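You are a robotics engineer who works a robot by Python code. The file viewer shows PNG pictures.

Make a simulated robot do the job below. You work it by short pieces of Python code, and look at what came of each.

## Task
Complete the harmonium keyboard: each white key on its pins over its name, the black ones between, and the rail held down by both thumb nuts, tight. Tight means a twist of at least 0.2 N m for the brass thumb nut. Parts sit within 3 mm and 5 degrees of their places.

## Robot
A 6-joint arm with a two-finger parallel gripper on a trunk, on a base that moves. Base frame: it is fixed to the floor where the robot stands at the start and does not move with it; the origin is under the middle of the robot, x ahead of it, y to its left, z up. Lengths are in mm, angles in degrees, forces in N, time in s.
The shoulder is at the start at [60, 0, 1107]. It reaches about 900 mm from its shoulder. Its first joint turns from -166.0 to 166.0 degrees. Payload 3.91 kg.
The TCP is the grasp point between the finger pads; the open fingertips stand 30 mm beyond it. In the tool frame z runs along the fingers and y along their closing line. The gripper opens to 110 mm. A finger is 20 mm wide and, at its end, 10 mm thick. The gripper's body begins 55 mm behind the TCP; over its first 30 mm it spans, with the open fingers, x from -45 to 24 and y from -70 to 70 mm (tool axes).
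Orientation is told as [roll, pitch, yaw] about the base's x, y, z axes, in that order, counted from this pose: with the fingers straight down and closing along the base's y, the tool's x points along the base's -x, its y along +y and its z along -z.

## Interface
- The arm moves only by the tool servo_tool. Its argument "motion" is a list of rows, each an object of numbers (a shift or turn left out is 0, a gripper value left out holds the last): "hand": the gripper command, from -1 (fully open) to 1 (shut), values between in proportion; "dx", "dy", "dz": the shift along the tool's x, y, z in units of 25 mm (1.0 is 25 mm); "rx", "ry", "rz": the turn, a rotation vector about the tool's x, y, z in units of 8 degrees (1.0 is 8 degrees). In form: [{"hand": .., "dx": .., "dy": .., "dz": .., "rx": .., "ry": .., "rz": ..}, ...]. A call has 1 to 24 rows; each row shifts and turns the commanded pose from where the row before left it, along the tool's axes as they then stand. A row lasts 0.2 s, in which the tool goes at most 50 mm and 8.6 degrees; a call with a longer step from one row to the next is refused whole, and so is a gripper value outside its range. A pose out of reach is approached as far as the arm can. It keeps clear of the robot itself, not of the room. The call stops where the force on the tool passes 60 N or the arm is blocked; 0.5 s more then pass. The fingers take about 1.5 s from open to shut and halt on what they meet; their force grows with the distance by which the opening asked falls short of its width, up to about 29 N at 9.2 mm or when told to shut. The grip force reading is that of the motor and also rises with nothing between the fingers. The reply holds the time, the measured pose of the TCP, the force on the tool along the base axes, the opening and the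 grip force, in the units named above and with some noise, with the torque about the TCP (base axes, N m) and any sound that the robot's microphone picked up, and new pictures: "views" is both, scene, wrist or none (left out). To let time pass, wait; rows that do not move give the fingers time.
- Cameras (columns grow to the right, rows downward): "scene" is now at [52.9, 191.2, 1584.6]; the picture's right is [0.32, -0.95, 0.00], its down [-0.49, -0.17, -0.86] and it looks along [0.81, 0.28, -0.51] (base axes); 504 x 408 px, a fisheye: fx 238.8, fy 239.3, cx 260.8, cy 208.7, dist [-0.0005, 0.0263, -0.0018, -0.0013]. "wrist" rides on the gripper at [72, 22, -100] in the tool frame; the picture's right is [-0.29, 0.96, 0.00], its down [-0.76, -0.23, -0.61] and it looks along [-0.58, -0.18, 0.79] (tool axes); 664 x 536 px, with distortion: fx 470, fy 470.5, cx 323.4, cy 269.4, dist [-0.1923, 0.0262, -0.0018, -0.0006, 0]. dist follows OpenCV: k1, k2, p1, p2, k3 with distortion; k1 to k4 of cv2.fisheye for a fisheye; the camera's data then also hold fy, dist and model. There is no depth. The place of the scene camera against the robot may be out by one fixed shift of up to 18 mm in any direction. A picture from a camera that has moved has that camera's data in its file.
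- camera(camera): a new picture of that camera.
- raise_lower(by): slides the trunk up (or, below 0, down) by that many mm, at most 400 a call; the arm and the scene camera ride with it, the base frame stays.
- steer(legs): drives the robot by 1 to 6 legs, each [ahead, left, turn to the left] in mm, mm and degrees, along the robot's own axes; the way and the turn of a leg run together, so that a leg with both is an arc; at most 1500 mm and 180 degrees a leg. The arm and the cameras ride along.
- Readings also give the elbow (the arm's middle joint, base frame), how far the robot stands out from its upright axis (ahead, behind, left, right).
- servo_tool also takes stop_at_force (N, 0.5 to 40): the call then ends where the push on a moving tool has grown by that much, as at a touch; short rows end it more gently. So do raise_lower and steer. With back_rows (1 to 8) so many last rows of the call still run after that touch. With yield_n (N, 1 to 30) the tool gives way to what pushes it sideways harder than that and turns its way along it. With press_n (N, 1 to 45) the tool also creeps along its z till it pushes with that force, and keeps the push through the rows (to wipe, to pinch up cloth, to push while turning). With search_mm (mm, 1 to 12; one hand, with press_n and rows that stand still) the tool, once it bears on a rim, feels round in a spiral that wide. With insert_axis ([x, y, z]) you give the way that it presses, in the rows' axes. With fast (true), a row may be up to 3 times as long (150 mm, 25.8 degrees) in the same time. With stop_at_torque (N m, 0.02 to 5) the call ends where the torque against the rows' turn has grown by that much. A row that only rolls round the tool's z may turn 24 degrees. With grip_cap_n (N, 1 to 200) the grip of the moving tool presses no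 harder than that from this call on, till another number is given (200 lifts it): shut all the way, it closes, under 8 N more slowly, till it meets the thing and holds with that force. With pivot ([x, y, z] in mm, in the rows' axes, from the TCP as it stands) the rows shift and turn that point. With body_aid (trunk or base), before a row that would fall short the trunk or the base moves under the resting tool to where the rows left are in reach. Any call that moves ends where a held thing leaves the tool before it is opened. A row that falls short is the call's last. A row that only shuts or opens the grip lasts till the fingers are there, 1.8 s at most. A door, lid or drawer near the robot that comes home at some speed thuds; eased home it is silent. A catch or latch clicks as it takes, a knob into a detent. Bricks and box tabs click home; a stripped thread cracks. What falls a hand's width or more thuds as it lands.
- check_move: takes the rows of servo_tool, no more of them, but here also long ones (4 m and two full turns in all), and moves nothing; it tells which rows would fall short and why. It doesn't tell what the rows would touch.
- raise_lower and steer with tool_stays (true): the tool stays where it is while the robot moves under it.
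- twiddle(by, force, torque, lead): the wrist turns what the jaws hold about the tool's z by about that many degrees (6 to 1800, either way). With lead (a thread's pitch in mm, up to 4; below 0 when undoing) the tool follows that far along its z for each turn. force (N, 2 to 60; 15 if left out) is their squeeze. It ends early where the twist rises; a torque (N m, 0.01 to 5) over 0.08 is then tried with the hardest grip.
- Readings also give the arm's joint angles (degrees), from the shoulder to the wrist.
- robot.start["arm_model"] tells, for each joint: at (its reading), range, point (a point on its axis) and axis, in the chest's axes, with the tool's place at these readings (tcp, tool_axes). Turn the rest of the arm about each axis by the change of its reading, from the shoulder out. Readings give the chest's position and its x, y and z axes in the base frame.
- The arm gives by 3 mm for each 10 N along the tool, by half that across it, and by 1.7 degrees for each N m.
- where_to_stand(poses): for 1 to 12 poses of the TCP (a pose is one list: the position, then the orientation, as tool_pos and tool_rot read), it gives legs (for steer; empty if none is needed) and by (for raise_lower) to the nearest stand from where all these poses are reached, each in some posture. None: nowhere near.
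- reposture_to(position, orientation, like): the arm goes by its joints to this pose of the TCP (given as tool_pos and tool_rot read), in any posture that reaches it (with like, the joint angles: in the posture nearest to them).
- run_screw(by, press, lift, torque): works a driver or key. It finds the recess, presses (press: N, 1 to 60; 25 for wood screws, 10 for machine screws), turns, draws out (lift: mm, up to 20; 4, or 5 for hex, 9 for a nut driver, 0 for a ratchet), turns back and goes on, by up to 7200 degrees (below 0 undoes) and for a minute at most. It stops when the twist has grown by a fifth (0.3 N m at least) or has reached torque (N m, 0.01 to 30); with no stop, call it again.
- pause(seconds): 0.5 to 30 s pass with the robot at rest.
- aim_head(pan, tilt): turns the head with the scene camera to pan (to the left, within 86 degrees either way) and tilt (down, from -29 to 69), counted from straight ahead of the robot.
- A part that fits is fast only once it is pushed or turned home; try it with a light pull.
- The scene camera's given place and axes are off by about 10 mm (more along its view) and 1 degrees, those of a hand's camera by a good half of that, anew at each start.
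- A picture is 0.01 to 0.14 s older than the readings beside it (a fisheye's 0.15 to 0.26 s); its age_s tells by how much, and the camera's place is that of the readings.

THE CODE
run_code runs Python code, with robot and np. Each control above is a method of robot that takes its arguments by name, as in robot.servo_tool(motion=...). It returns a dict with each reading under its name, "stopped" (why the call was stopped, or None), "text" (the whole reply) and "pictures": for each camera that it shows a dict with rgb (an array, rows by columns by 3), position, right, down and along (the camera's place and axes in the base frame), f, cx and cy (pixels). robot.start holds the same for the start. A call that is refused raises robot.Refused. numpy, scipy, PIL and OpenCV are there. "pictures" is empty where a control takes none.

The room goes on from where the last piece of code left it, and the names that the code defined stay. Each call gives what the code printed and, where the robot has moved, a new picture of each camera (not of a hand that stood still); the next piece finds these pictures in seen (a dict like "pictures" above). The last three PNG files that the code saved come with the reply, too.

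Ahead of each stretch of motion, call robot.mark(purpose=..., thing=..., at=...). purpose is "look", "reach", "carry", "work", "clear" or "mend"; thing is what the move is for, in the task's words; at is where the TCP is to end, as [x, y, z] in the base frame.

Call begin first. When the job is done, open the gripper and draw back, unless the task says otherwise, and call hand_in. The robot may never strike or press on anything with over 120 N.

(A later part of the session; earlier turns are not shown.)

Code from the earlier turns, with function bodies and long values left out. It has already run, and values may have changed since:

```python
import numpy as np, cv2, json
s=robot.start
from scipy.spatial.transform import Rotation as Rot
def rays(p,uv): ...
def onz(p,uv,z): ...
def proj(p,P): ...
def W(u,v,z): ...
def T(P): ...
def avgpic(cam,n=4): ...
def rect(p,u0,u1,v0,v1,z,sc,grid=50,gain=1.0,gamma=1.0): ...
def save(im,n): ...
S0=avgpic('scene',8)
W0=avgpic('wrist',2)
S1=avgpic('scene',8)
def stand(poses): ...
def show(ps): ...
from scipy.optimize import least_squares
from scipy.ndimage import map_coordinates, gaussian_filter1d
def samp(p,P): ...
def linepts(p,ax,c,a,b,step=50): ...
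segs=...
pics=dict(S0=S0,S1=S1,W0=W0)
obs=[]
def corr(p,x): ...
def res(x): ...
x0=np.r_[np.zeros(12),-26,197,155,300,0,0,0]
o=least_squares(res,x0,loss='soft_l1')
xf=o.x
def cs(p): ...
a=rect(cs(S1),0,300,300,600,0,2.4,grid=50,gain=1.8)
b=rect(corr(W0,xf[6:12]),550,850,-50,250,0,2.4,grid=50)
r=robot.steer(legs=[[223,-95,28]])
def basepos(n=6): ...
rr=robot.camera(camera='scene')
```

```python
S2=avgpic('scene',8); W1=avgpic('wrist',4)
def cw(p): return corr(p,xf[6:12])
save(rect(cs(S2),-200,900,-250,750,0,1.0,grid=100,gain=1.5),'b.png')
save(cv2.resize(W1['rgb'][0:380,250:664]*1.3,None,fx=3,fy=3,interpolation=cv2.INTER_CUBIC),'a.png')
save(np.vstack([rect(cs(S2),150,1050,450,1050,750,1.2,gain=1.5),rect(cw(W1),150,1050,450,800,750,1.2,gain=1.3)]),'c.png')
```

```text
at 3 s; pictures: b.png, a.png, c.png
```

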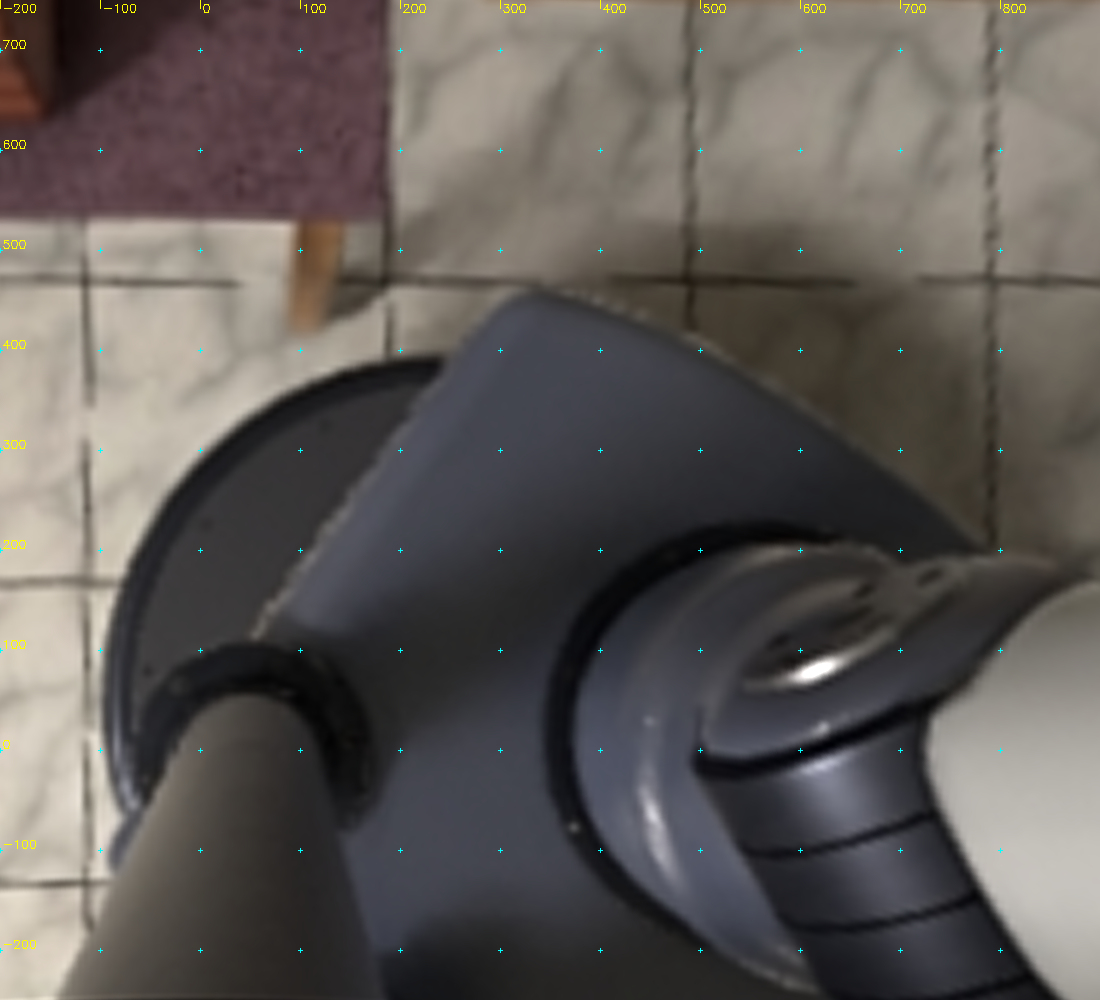

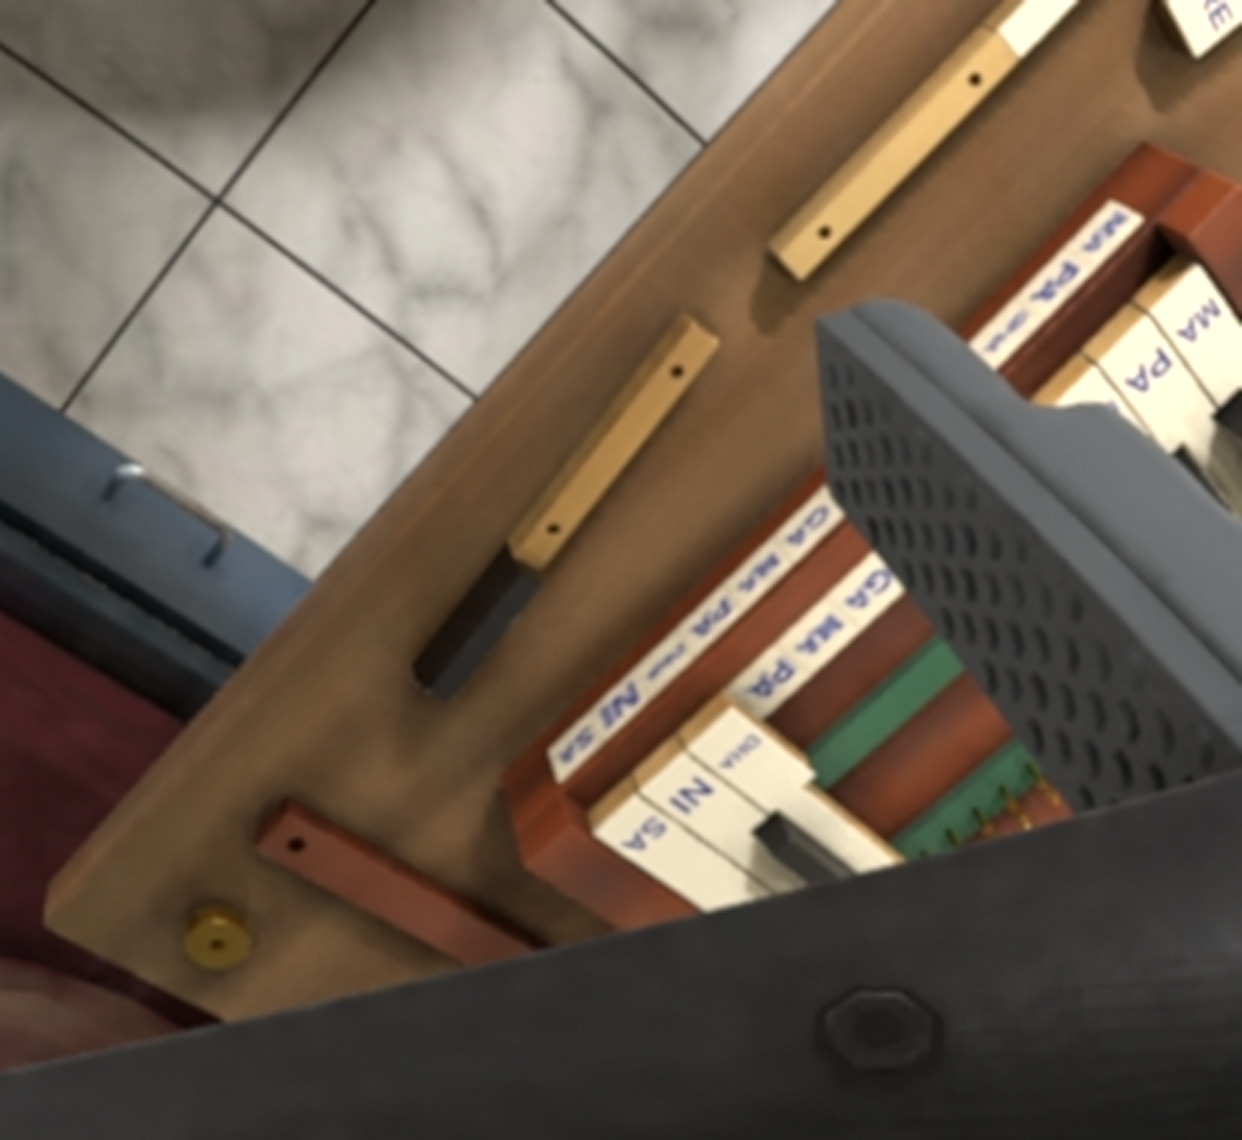

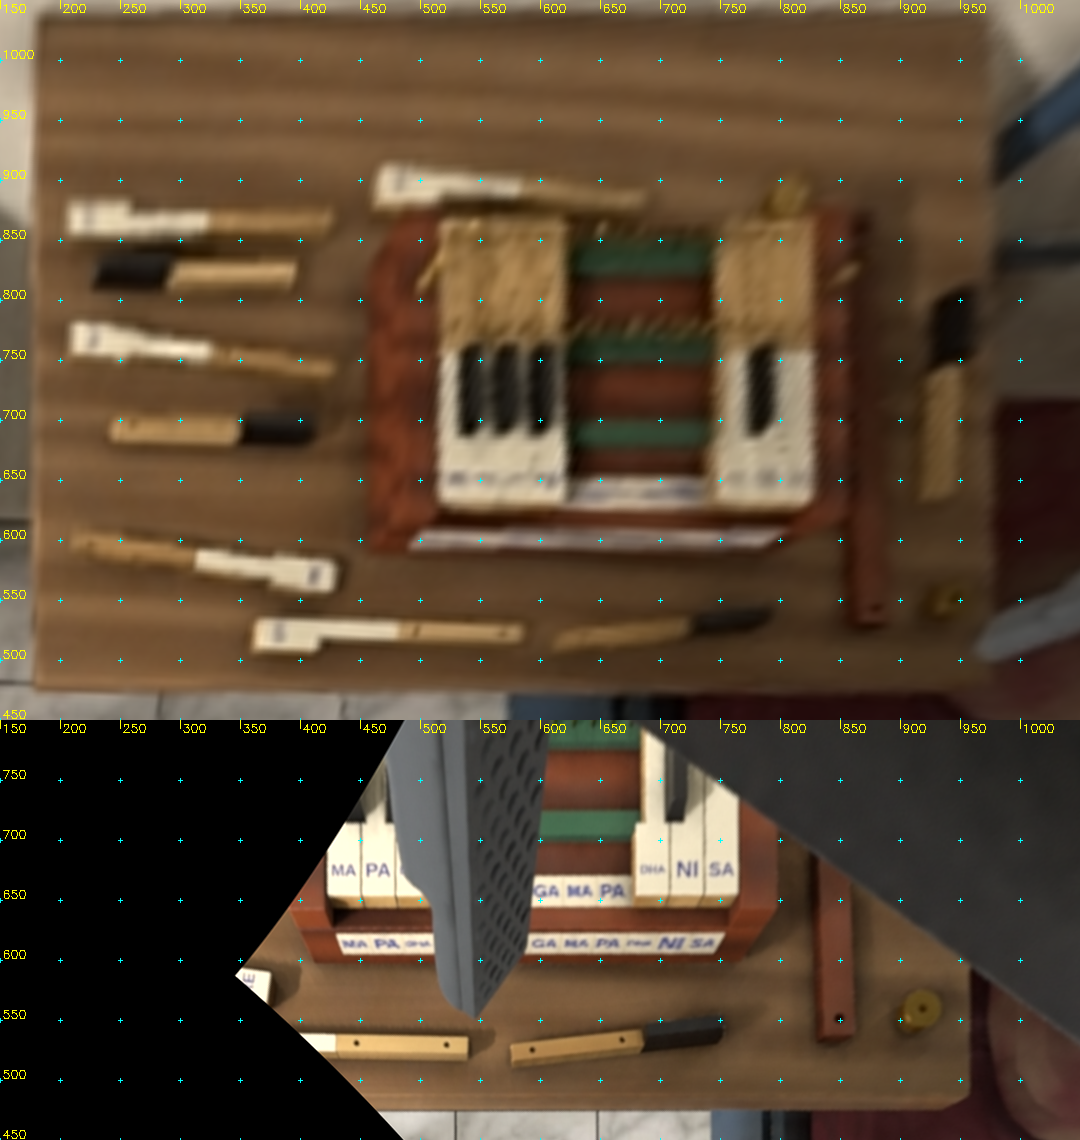

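```python
def tri(obs):
    A_=np.zeros((3,3)); b=np.zeros(3)
    for p,uv in obs:
        d=rays(p,uv)[0]; M=np.eye(3)-np.outer(d,d); A_+=M; b+=M@p['position']
    P=np.linalg.solve(A_,b)
    return P,[np.linalg.norm(proj(p,P)[0]-np.array(uv)).round(2) for p,uv in obs]
def px(p,u,v,z): return proj(p,W(u,v,z))[0]
for nm,a,b in [('keyend',(586,523),(539,527)),('white/wood',(483,524),(430,531)),('blackend',(791,535),(752,542)),('nut',(938,549),(919,559)),('railhole',(878,543),(849,551)),('corner',(975,478),(958,490)),('MAfront',(516,630),(424,654))]:
    P,e=tri([(cs(S2),px(cs(S2),*a,750)),(cw(W1),px(cw(W1),*b,750))]); print(nm,T(P).round(),e)
print(T(cs(S2)['position']),T(cw(W1)['position']),T(cs(S1)['position']))
save(np.vstack([rect(cs(S2),150,1000,440,1020,800,1.2,gain=1.5),rect(cs(S1),150,1000,440,1020,800,1.2,gain=1.5)]),'c.png')
```

```text
keyend [541. 493. 817.] [np.float64(0.04), np.float64(0.14)]
white/wood [447. 495. 817.] [np.float64(0.29), np.float64(1.15)]
blackend [721. 501. 825.] [np.float64(0.13), np.float64(0.47)]
nut [873. 523. 809.] [np.float64(0.48), np.float64(1.61)]
railhole [807. 512. 819.] [np.float64(0.23), np.float64(0.8)]
corner [902. 458. 815.] [np.float64(1.03), np.float64(3.51)]
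MAfront [453. 568. 860.] [np.float64(0.43), np.float64(1.68)]
[  70.93213947  184.91618799 1521.18350372] [ 554.28369599  283.34774153 1235.20224569] [ -86.1297227   174.68764087 1521.285586  ]
at 3 s; pictures: c.png
```

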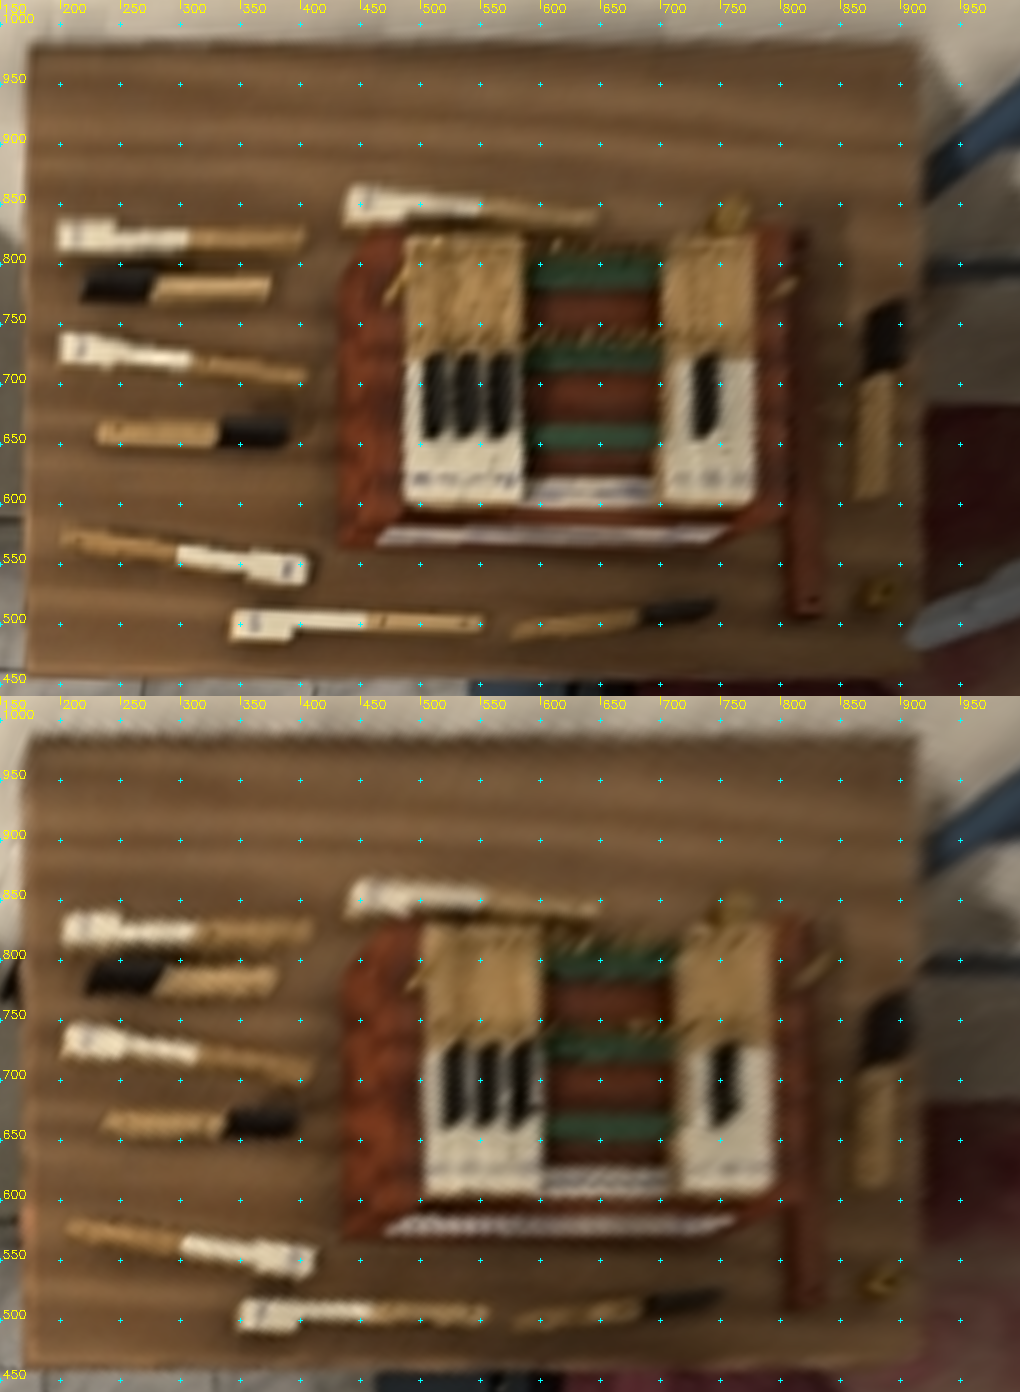

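```python
robot.mark(purpose="reach",thing="stand before the harmonium keyboard",at=[818,78,1134])
r=robot.steer(legs=[[134,-13,0]],stop_at_force=15)
print(r['text'])
print(T(r['chest position']))
```

```text
t: 6.6
tool_pos: [821.6, 79.9, 1133.6]
tool_rot: [0.0, 0.0, 28.1]
ft_force: [-0.6, -0.2, -0.3]
wrist_torque: [-0.03, 0.0, 0.03]
finger_gap: 110.0
grasp_force: 0.1
joint angles: [23.3, 19.2, 0.0, 86.9, 0.0, 74.0, -23.3]
elbow: [508.2, 54.4, 1460.8]
trunk travel left (down, up): [-547.0, 43.0]
robot x, y, heading: [359.1, 19.2, 28.3]
stands out: [484.0, 296.0, 296.0, 296.0]
chest position: [363.3, 17.6, 1106.1]
chest axes: [[0.8818, 0.4716, -0.0004], [-0.4716, 0.8818, -0.0001], [0.0003, 0.0003, 1.0]]
head pan, tilt: [34.9, 59.9]
[ 318.81654484  175.07901284 1106.1       ]
at 7 s; pictures: scene, wrist
```

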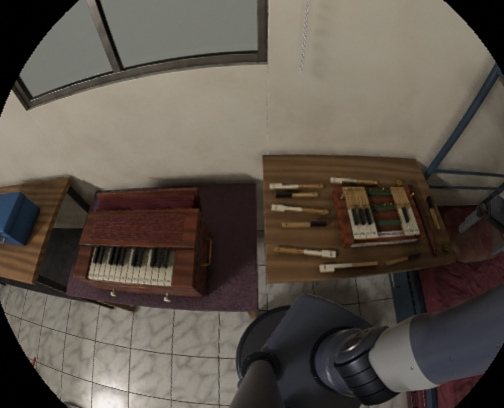

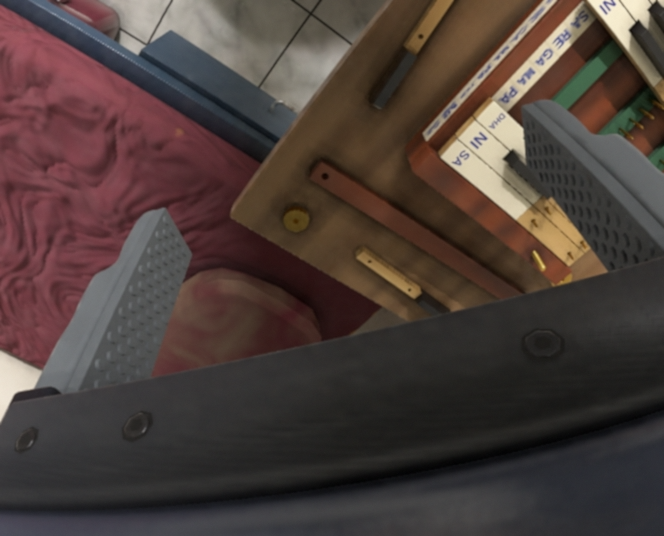

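```python
S3=avgpic('scene',8); W2=avgpic('wrist',6)
save(cv2.resize(W2['rgb'][0:340,270:664]*1.3,None,fx=3.3,fy=3.3,interpolation=cv2.INTER_CUBIC),'a.png')
save(rect(cs(S3),150,950,440,940,815,1.7,gain=1.5),'b.png')
R0=np.diag([-1.,1,-1])
def Rof(rpy): return Rot.from_euler('xyz',rpy,degrees=True).as_matrix()@R0
def rpyof(R): return Rot.from_matrix(R@R0).as_euler('xyz',degrees=True)
last=r
print(robot.camera(camera='wrist')['text'], robot.camera(camera='wrist')['taken'])
pp=[robot.camera(camera='wrist')['pictures']['wrist'] for i in range(6)]
for p in pp: print(p['position'],p['right'],p['along'])
for p,rd in((W0,s),(W2,r)):
    Rt=Rof(rd['tool_rot']); print(Rt.T@(p['position']-np.array(rd['tool_pos'])),Rt.T@p['right'],Rt.T@p['down'],Rt.T@p['along'])
```

```text
taken 
[ 749.2   65.8 1233.1] [-0.1958  0.9806 -0.001 ] [ 0.5943  0.1179 -0.7955]
[ 749.2   65.8 1233.1] [-0.1958  0.9806 -0.001 ] [ 0.5943  0.1179 -0.7955]
[ 749.2   65.8 1233.1] [-0.1958  0.9806 -0.001 ] [ 0.5943  0.1179 -0.7955]
[ 749.2   65.8 1233.1] [-0.1958  0.9806 -0.001 ] [ 0.5943  0.1179 -0.7955]
[ 749.2   65.8 1233.1] [-0.1958  0.9806 -0.001 ] [ 0.5943  0.1179 -0.7955]
[ 749.2   65.8 1233.1] [-0.1958  0.9806 -0.001 ] [ 0.5943  0.1179 -0.7955]
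[  69.1   21.1 -101.6] [-0.2888  0.9574  0.0023] [-0.7611 -0.2282 -0.6072] [-0.5808 -0.1771  0.7945]
[ 70.50725262  21.66327139 -99.5       ] [-0.28915381  0.95723773  0.001     ] [-0.76172521 -0.22942463 -0.6059    ] [-0.5797803 -0.1759196  0.7955   ]
at 7 s; pictures: a.png, b.png
```

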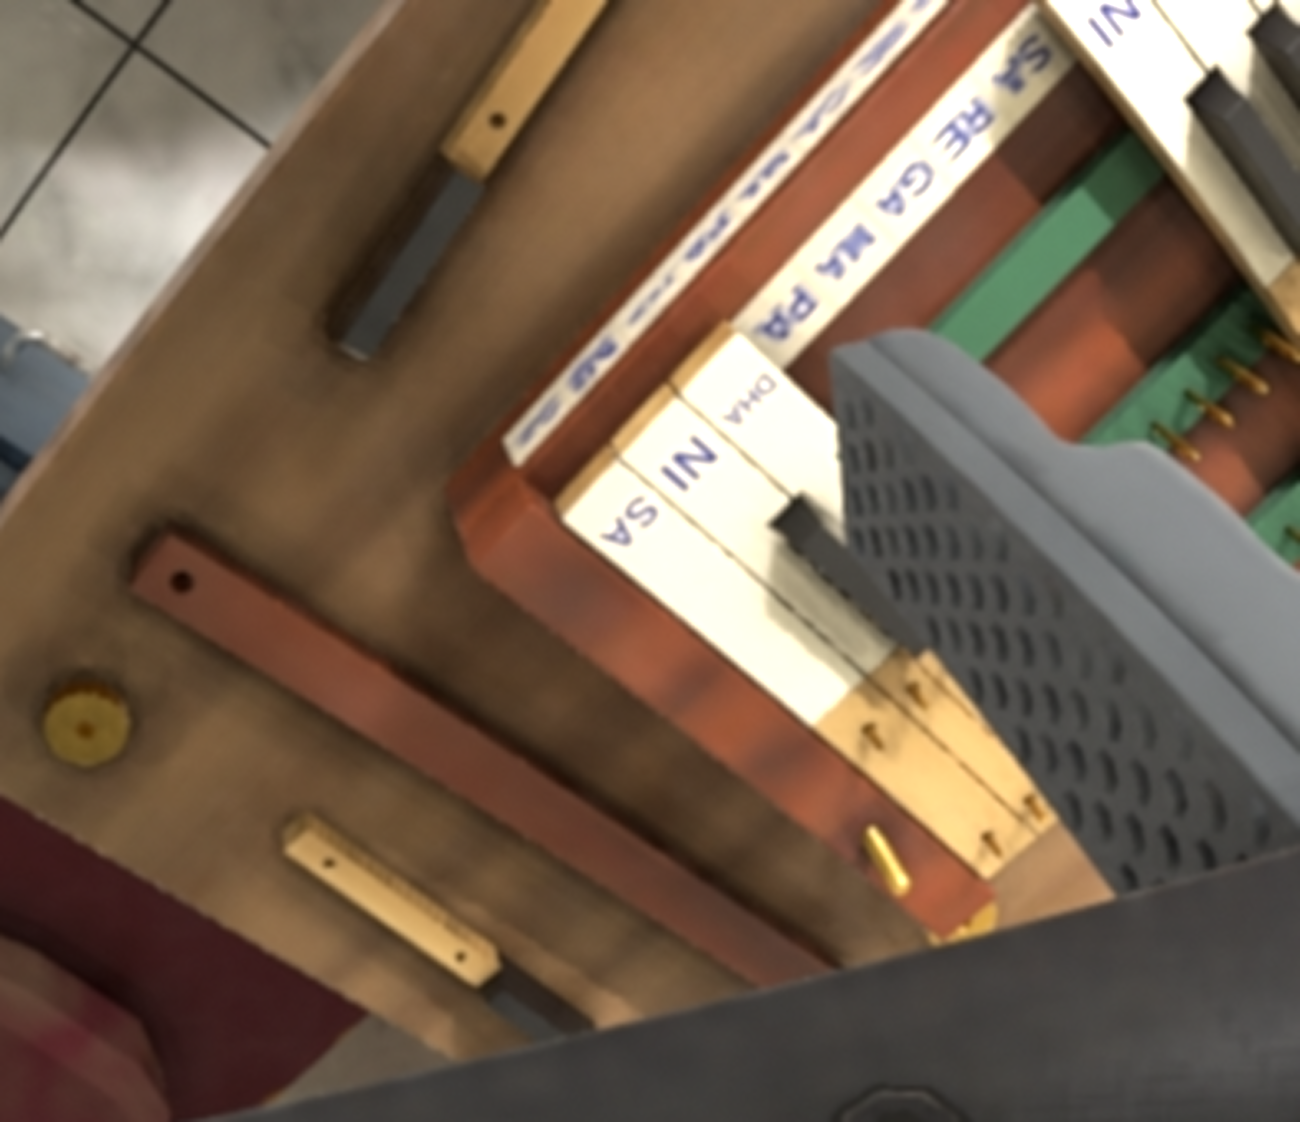

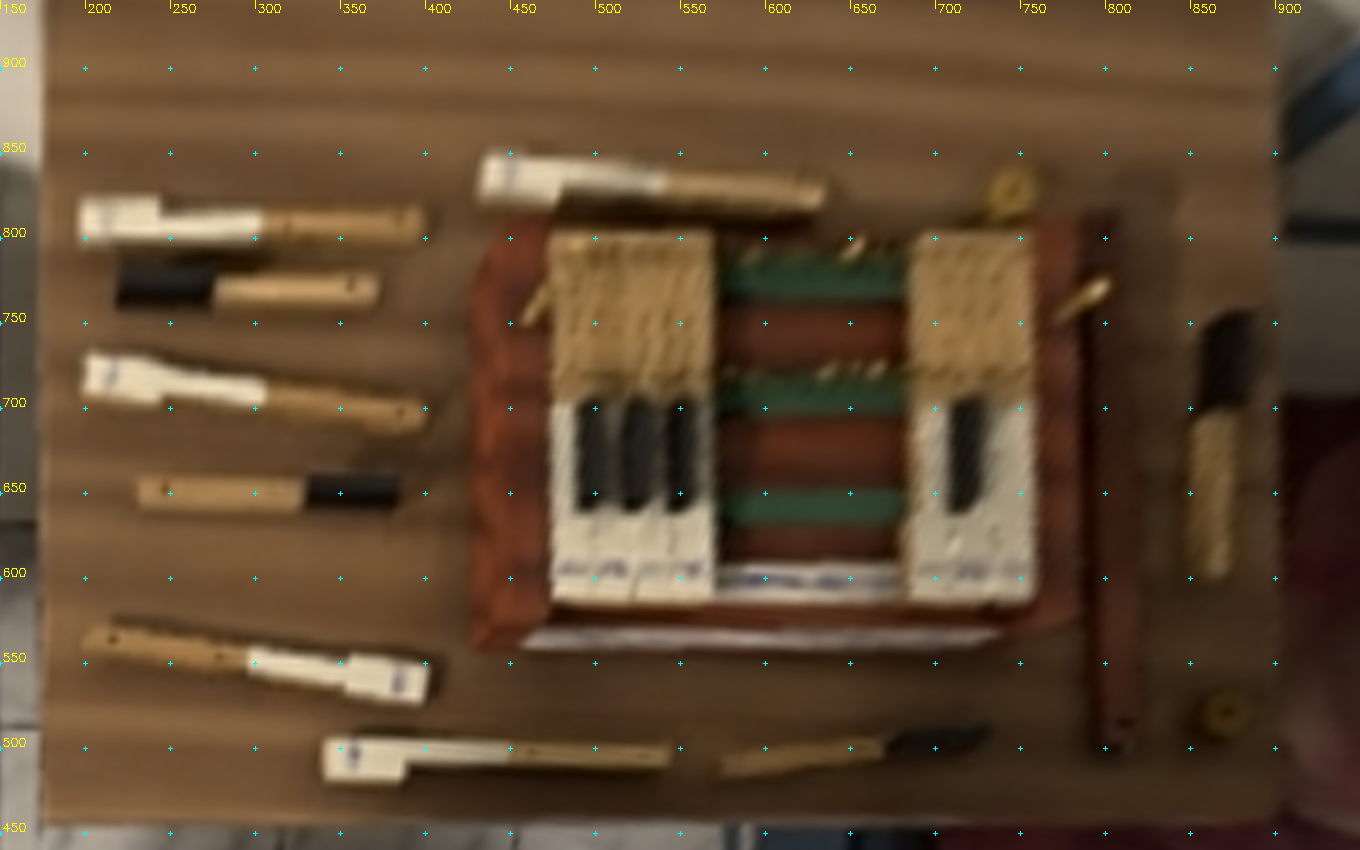

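```python
from scipy.spatial.transform import Slerp
from scipy.interpolate import CubicSpline
def Rt(yaw_u,tilt=None):
    # yaw_u: direction of tool -x, counted from table u axis
    R=Rof([0,0,yaw_u-26.0])
    if tilt is not None: R=Rot.from_rotvec(np.radians(tilt)).as_matrix()@R
    return R
def cur(): return np.array(last['tool_pos'],float),Rof(last['tool_rot'])
def gapcmd(g): return float(np.clip(1-2*g/110,-1,1))
def mkrows(way,start=None,step=42,astep=7.8,hand=None,hand_at=0.0,smooth=25,nmin=1):
    p,R=start if start is not None else cur()
    Ps=[p]+[np.array(w[0],float) for w in way]; Rs=[R]+[w[1] for w in way]
    # dense path
    dp=[];dr=[]
    for i in range(len(way)):
        rv=Rot.from_matrix(Rs[i].T@Rs[i+1]).as_rotvec()
        c=max(np.linalg.norm(Ps[i+1]-Ps[i])/step,np.degrees(np.linalg.norm(rv))/astep,0.05)
        n=max(int(np.ceil(c*20)),1)
        for k in range(n):
            dp.append(Ps[i]+(Ps[i+1]-Ps[i])*k/n); dr.append(Rs[i]@Rot.from_rotvec(rv*k/n).as_matrix())
    dp.append(Ps[-1]); dr.append(Rs[-1]); dp=np.array(dp)
    L=len(dp)-1
    if len(way)>1 and smooth and L>10:
        m=min(L,40); ext=np.vstack([2*dp[0]-dp[m:0:-1],dp,2*dp[-1]-dp[-2:-m-2:-1]])
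        dp=gaussian_filter1d(ext,smooth/step*10,axis=0)[m:-m]; dp[0]=Ps[0]; dp[-1]=Ps[-1]
    N=max(int(np.ceil(L/20)),nmin)
    if N>=3:
        w=np.ones(N+1); w[0]=w[-1]=0.5
    else: w=np.ones(N)
    ts=np.r_[0,np.cumsum(w)]/w.sum()*L
    rows=[]; pp,RR=Ps[0],Rs[0]; path=[]
    for j,t in enumerate(ts[1:]):
        i=min(int(t),L-1); f=t-i
        q=dp[i]*(1-f)+dp[i+1]*f
        Rq=dr[i]@Rot.from_rotvec(Rot.from_matrix(dr[i].T@dr[i+1]).as_rotvec()*f).as_matrix()
        d=RR.T@(q-pp)/25; rv=np.degrees(Rot.from_matrix(RR.T@Rq).as_rotvec())/8
        row=dict(dx=d[0],dy=d[1],dz=d[2],rx=rv[0],ry=rv[1],rz=rv[2]); row={k:round(float(v),5) for k,v in row.items()}
        if hand is not None and j>=hand_at*(len(ts)-1): row['hand']=hand
        rows.append(row); pp,RR=q,Rq; path.append(q)
    return rows
LOG=[]
def rep(r):
    R=Rof(r['tool_rot']); 
    print('t',r['t'],'uvz',T(r['tool_pos']).round(1),'rpy',r['tool_rot'],'yaw_u',round((r['tool_rot'][2]+26+180)%360-180,1),'F(uvz)',T(r['ft_force']).round(1),'Tq',T(r['wrist_torque']).round(2),'gap',r['finger_gap'],'grip',r['grasp_force'],'J',r['joint angles'],'stop',r['stopped'])
    ex=[l for l in r['text'].split('\n') if l.split(':')[0] not in s]
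    if ex: print('  ',ex)
def run(rows,**kw):
    global last
    for i in range(0,len(rows),24):
        last=robot.servo_tool(motion=rows[i:i+24],**kw); LOG.append(last)
        if last['stopped']: break
    rep(last); return last
def go(way,kw={},**k): return run(mkrows(way,**k),**kw)
VIEWS={}
def shot(name,n=6):
    p=avgpic('wrist',n); p['read']=last; VIEWS[name]=p
    R=Rof(last['tool_rot']); print(name,'cam in tool',(R.T@(p['position']-np.array(last['tool_pos']))).round(2))
    return p
def big(p,box=None,sc=2,gain=1.0):
    im=p['rgb'] if box is None else p['rgb'][box[1]:box[3],box[0]:box[2]]
    return cv2.resize(im.astype(np.float32)*gain,None,fx=sc,fy=sc,interpolation=cv2.INTER_CUBIC)
tg=W(605,625,985)
rows=mkrows([(tg,Rt(90))])
print(len(rows),robot.check_move(motion=rows)['text'])
robot.mark(purpose="look",thing="pins of the keyboard",at=tg.tolist())
run(rows)
A1=shot('A1'); save(big(A1),'a.png')
```

```text
8 every row is in reach
t 9.1 uvz [603.5 625.5 986. ] rpy [0.2, 0.0, 63.8] yaw_u 89.8 F(uvz) [0.3 0.1 0.6] Tq [0.   0.02 0.  ] gap 110.0 grip 0.0 J [-3.8, 40.2, 0.0, 84.0, 0.2, 56.0, -32.0] stop None
   ["joints allow a turn about the tool's z of: [200.0, -140.0]"]
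A1 cam in tool [ 72.37  20.13 -99.73]
at 9 s; pictures: scene, wrist, a.png
```

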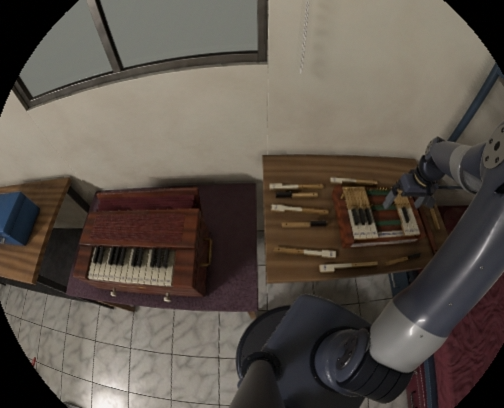

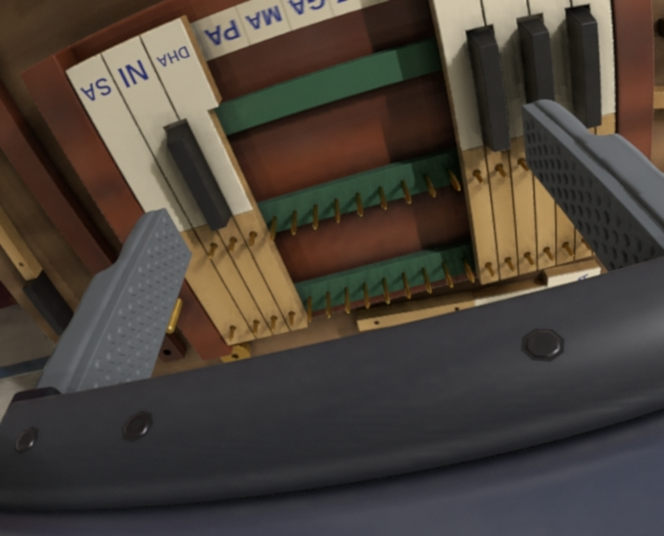

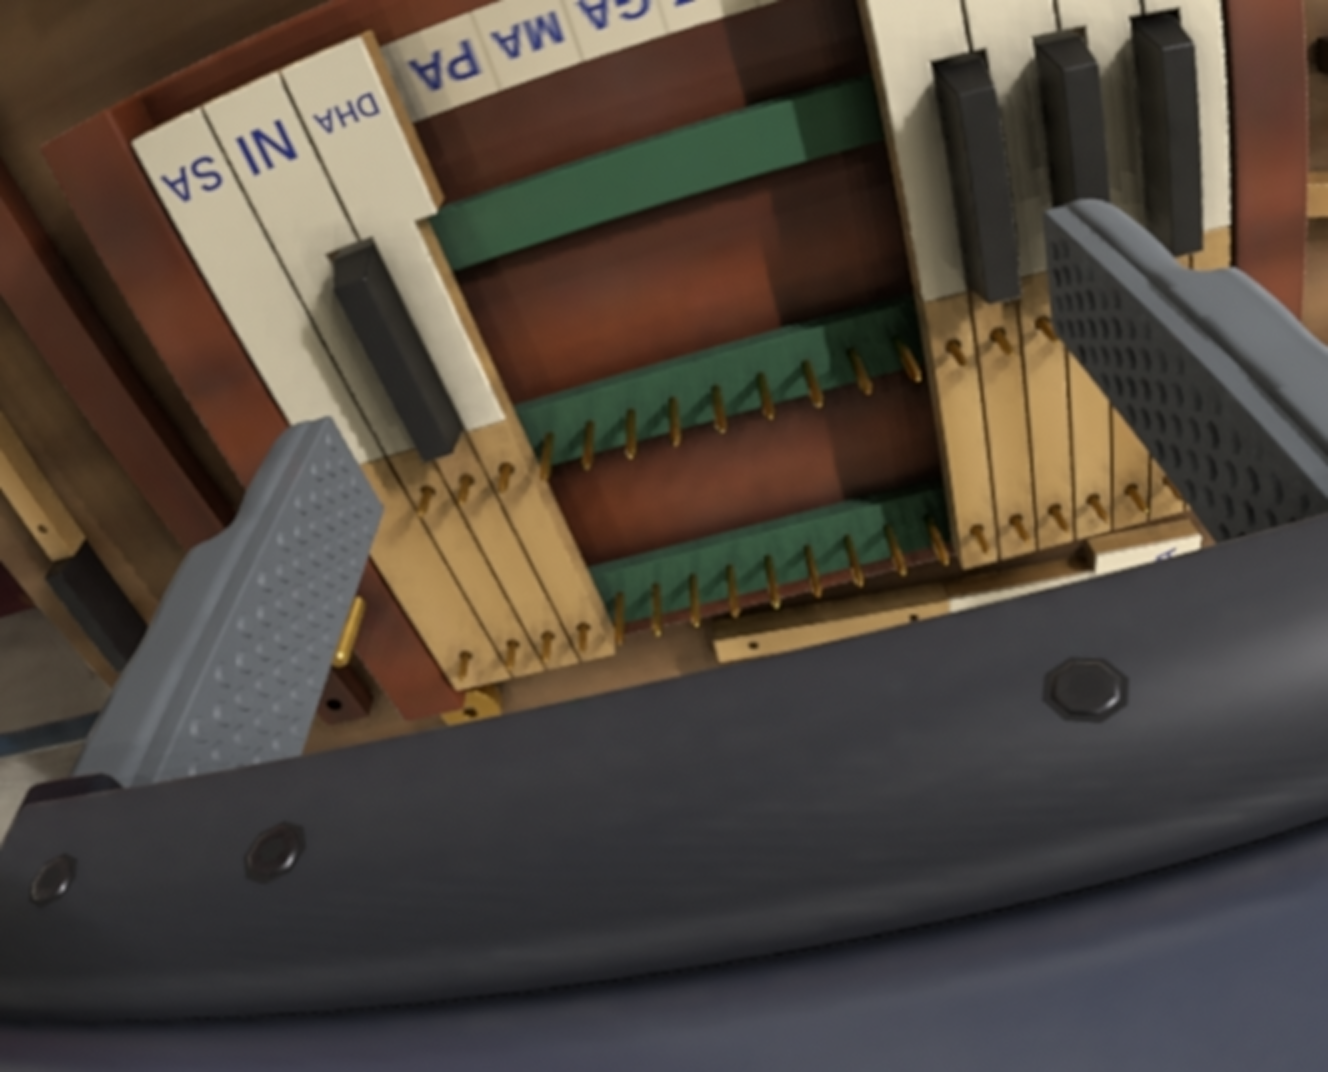

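```python
VIEWS['W1']=W1; VIEWS['W2']=W2
save(np.vstack([rect(cw(A1),430,830,560,800,860,3,grid=20),rect(cw(W2),430,830,560,800,860,3,grid=20)]),'a.png')
save(big(A1,(520,240,620,300),10),'b.png')
# check camera pose against the commanded step
def tool_from_cam(p):
    Rc=np.array([p['right'],p['down'],p['along']]).T; u_,_,vt=np.linalg.svd(Rc); Rc=u_@vt
    R=Rc@MR.T
    return np.array(p['position'])-R@MP,R
MR=np.array([[-0.2890,0.9573,0.0017],[-0.7614,-0.2288,-0.6066],[-0.5803,-0.1765,0.7950]]).T; u_,_,vt=np.linalg.svd(MR); MR=u_@vt; MP=np.array([72.,22,-100])
for p in (W0,W1,W2,A1):
    a,b=tool_from_cam(p); print(a.round(2),T(a).round(2),rpyof(b).round(2))
```

```text
[ 435.96 -161.07 1134.66] [ 462.45   46.34 1134.66] [-0.05 -0.03  0.01]
[ 696.44   27.12 1133.73] [ 614.06  329.67 1133.73] [-0.03 -0.17 28.19]
[ 822.98   80.34 1133.04] [ 704.47  432.98 1133.04] [ 0.05  0.04 28.09]
[818.16 296.51 985.78] [605.38 625.16 985.78] [ 2.500e-01 -6.000e-02  6.371e+01]
at 9 s; pictures: a.png, b.png
```

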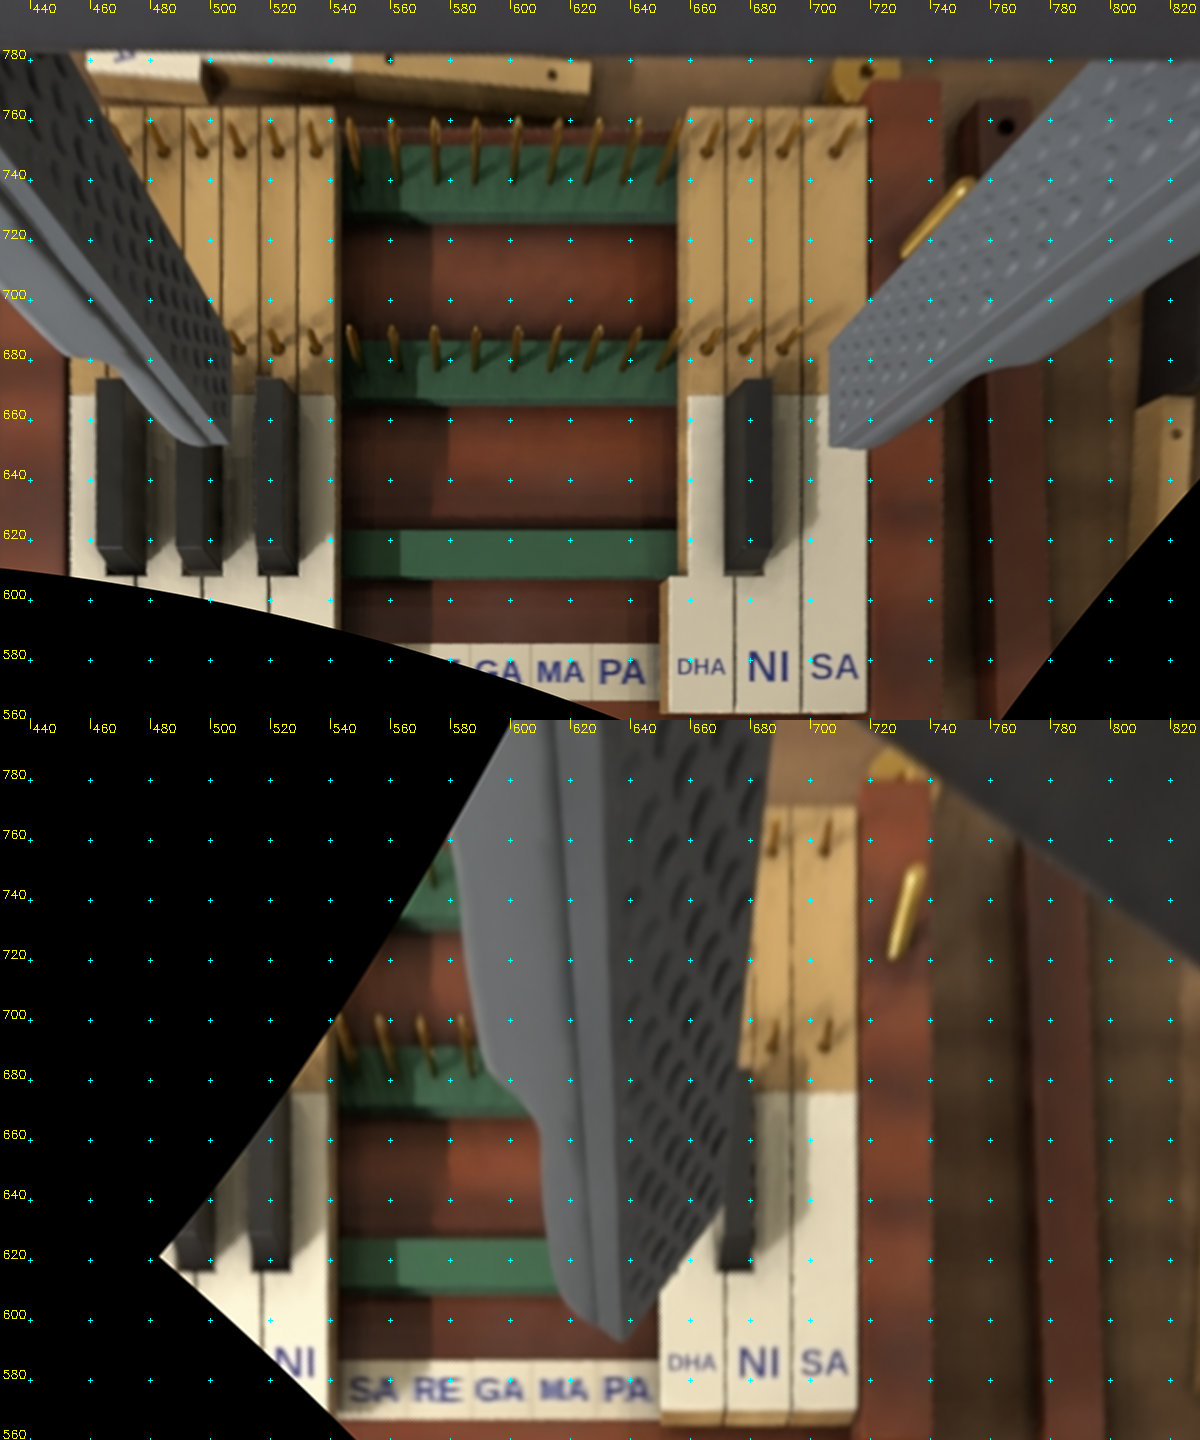

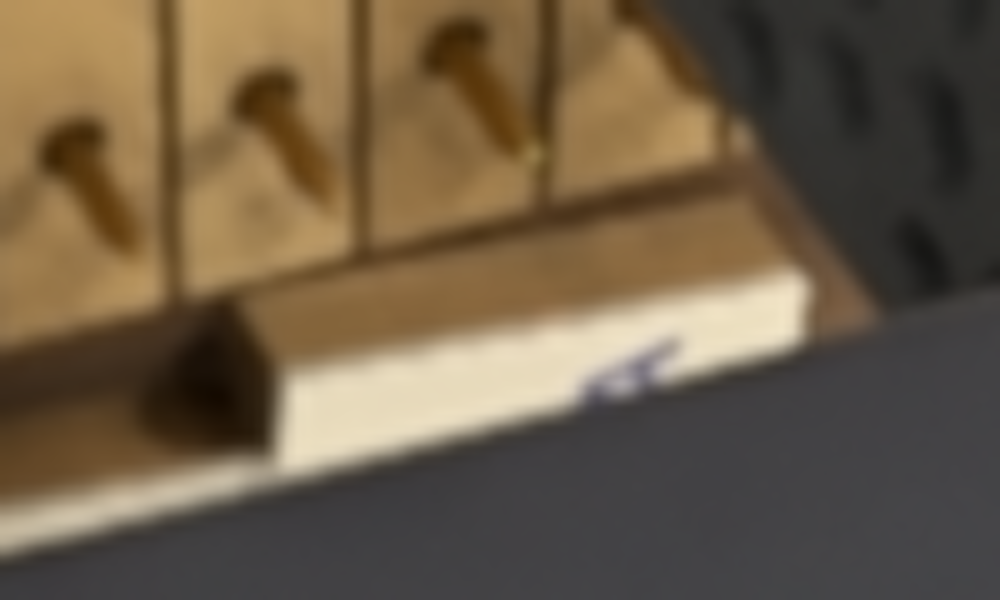

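```python
def camat(pos,R,base=A1):
    p=dict(base); p['position']=pos+R@MP; p['right'],p['down'],p['along']=(R@MR).T; return p
for tg,y in [((430,570,975),160),((450,590,985),150),((470,600,985),140)]:
    p=camat(W(*tg),Rt(y)); print(tg,y,proj(p,[W(357,490,817),W(385,540,817),W(216,564,817),W(215,718,817),W(215,810,817),W(450,835,817),W(465,590,870),W(520,680,870)]).round().tolist())
tg=W(450,580,985)
robot.mark(purpose="reach",thing="white key RE",at=W(248,559,840).tolist())
go([(tg,Rt(155))])
B1=shot('B1'); save(big(B1),'a.png')
```

```text
(430, 570, 975) 160 [[510.0, 116.0], [413.0, 125.0], [496.0, 317.0], [335.0, 395.0], [258.0, 429.0], [36.0, 290.0], [239.0, 93.0], [31.0, 126.0]]
(450, 590, 985) 150 [[555.0, 82.0], [463.0, 105.0], [566.0, 282.0], [417.0, 380.0], [345.0, 424.0], [118.0, 317.0], [300.0, 98.0], [104.0, 158.0]]
(470, 600, 985) 140 [[590.0, 51.0], [503.0, 87.0], [629.0, 248.0], [491.0, 367.0], [423.0, 419.0], [190.0, 344.0], [344.0, 107.0], [161.0, 195.0]]
t 11.7 uvz [450.  578.6 985. ] rpy [-0.1, 0.4, 129.4] yaw_u 155.4 F(uvz) [ 0.8 -0.1  0. ] Tq [-0.03 -0.   -0.02] gap 110.0 grip 0.0 J [-20.8, 27.8, 0.0, 105.6, -0.4, 46.5, -80.2] stop None
   ["joints allow a turn about the tool's z of: [250.0, -90.0]"]
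B1 cam in tool [ 73.27  22.7  -97.93]
at 12 s; pictures: scene, wrist, a.png
```

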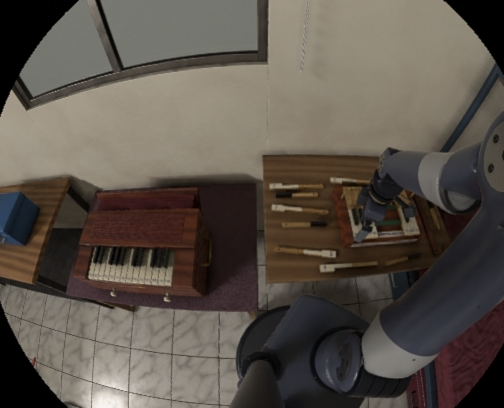

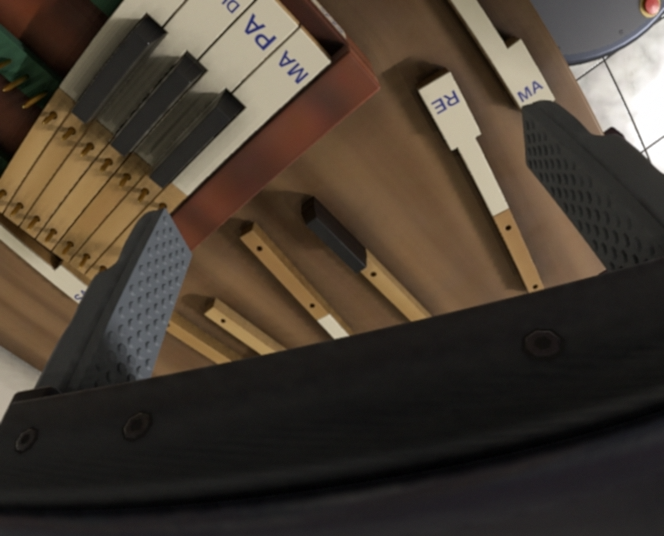

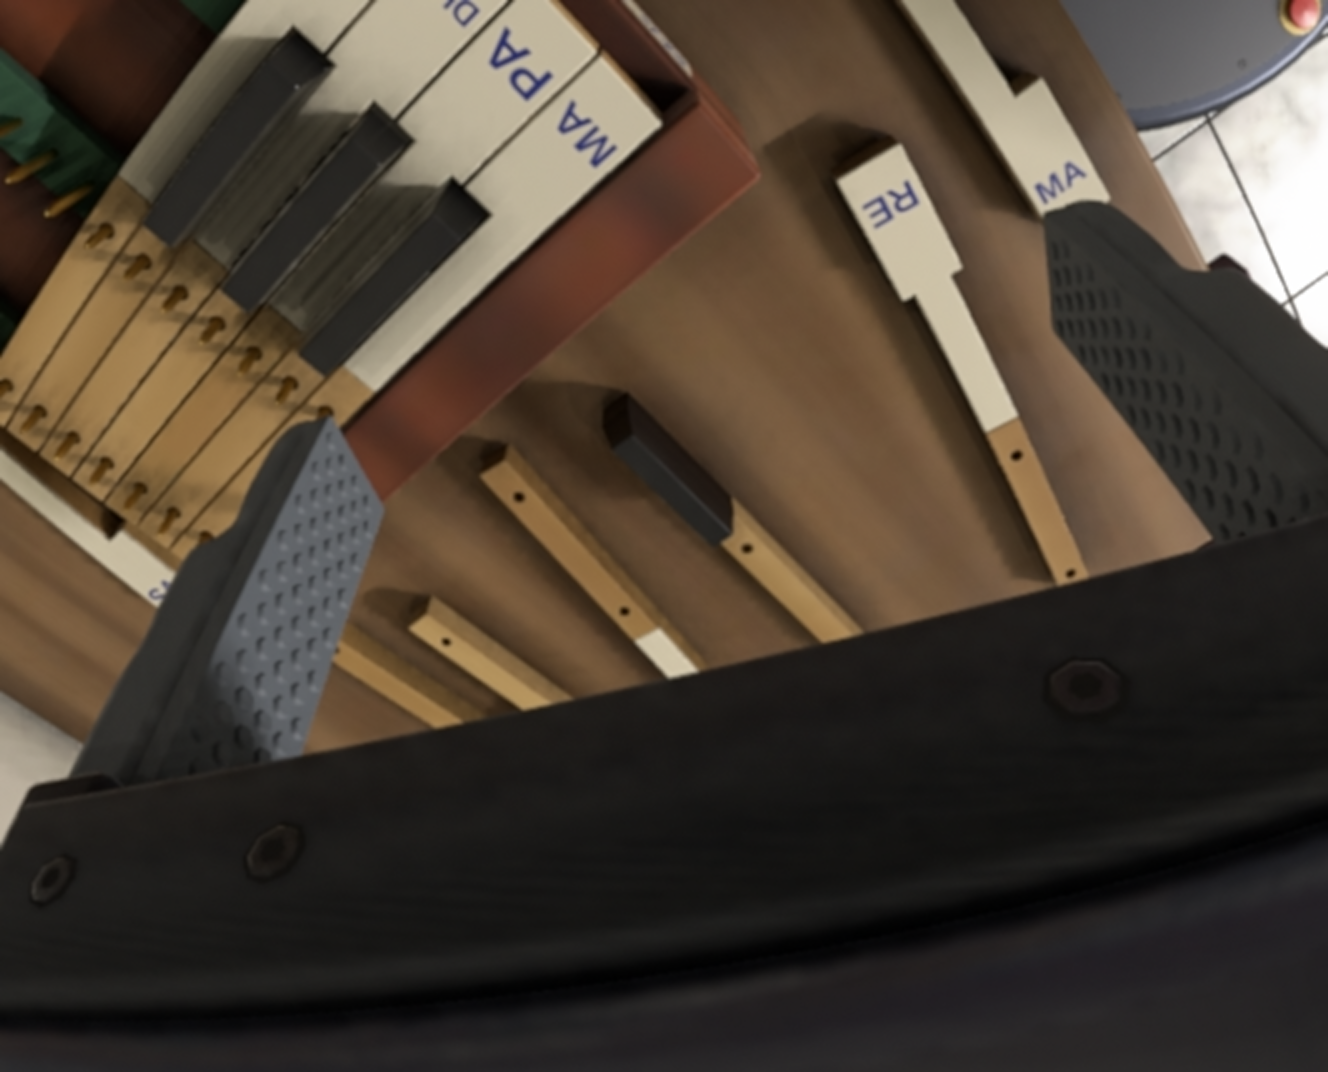

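```python
def h2(x,y,sc=2,ox=0,oy=0): return ((x+0.5)/sc-0.5+ox,(y+0.5)/sc-0.5+oy)
PT={}  # name -> {view:uv}
def add(view,sc,ox,oy,d):
    for k,(x,y) in d.items(): PT.setdefault(k,{})[view]=h2(x,y,sc,ox,oy)
add('A1',2,0,0,dict(SAfr=(133,143),NISAf=(205,109),DHNIf=(281,73),DHfl=(362,38),NIwwr=(925,301),SAbr=(456,691),MAwwl=(1229,226),hNIf=(953,346),hNIr=(977,531),hB3f=(997,335),railh2=(333,704),bk4f=(42,528),stud_b=(358,600),stud_t=(339,661)))
add('B1',2,0,0,dict(MAfl=(663,123),MAPAf=(600,50),MAwwl=(373,390),NIwwr=(120,177),hNIf=(103,232),hB3f=(142,262),hNIr=(5,386),REfl=(903,144),REfr=(837,180),cheekL=(760,177)))
add('W2',3.3,270,0,dict(SAfr=(562,517),NISAf=(618,454),DHNIf=(676,393),DHfl=(735,331),SAbr=(989,878),railh1=(181,581),nut1=(85,729),bk3f=(497,120),bk4f=(460,957),stud_b=(873,832),stud_t=(903,886),cheekR=(466,562)))
add('W1',3,250,0,dict(SAfr=(593,832),NISAf=(639,789),DHNIf=(684,745),DHfl=(729,703),MAfl=(1201,262),MAPAf=(1145,310),railh1=(296,845),nut1=(216,944),bk3f=(553,528),REfr=(1198,57),cheekR=(526,865)))
VN=['W1','W2','A1','B1']
def posecorr(p,y):
    q=dict(p); q['position']=np.array(p['position'])+y[3:6]
    Rd=Rot.from_rotvec(np.radians(y[:3])).as_matrix()
    for k in('right','down','along'): q[k]=Rd@p[k]
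    return q
names=[k for k,v in PT.items() if len(v)>=2]
X0=np.array([tri([(cw(VIEWS[v]),uv) for v,uv in PT[k].items()])[0] for k in names])
def res(x):
    he=x[:6]; r=[he[:3]/0.5,he[3:]/4]
    cams={}
    for i,v in enumerate(VN):
        y=x[6+6*i:12+6*i]; cams[v]=posecorr(corr(VIEWS[v],he),y); r+=[y[:3]/0.12,y[3:]/0.8]
    X=x[6+6*len(VN):].reshape(-1,3)
    for k,P in zip(names,X):
        for v,uv in PT[k].items(): r.append((proj(cams[v],P)[0]-uv)/0.5)
    return np.concatenate(r)
o=least_squares(res,np.r_[xf[6:12],np.zeros(6*len(VN)),X0.ravel()],loss='soft_l1')
print(o.x[:6].round(2),'\n',o.x[6:6+6*len(VN)].reshape(-1,6).round(2),o.cost)
for k,P in zip(names,o.x[6+6*len(VN):].reshape(-1,3)): print(k,T(P).round(1))
HE=o.x[:6].copy(); PC={v:o.x[6+6*i:12+6*i].copy() for i,v in enumerate(VN)}
```

```text
[-0.63 -0.04  0.15 -3.36  6.02  3.22] 
 [[ 0.03  0.02 -0.03  0.29  0.03 -0.13]
 [ 0.02 -0.02  0.01 -0.12  0.08  0.5 ]
 [-0.07 -0.02  0.05 -0.03 -0.37 -0.47]
 [ 0.03  0.02 -0.03 -0.13  0.24  0.11]] 10.895687798275201
SAfr [723.8 569.8 863. ]
NISAf [702.3 569.9 861.6]
DHNIf [680.9 569.7 860.7]
DHfl [659.7 569.5 860. ]
NIwwr [547.7 672.7 861. ]
SAbr [721.3 765.9 866.3]
MAwwl [462.5 671.3 862. ]
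hNIf [542.7 686.2 864.4]
hNIr [542.2 750.8 864.3]
hB3f [530.2 686.9 862.7]
bk4f [872.6 681.7 820.3]
stud_b [734.8 719.2 865.2]
stud_t [735.6 720.7 890.9]
MAfl [462.9 566.2 864.1]
MAPAf [484.3 566.1 861.6]
REfr [410.  545.8 817.4]
railh1 [816.1 515.  821.4]
nut1 [874.7 521.6 822.5]
bk3f [662.  500.1 816.9]
cheekR [747.3 556.7 868.3]
at 12 s; pictures: none, as the robot has not moved
```

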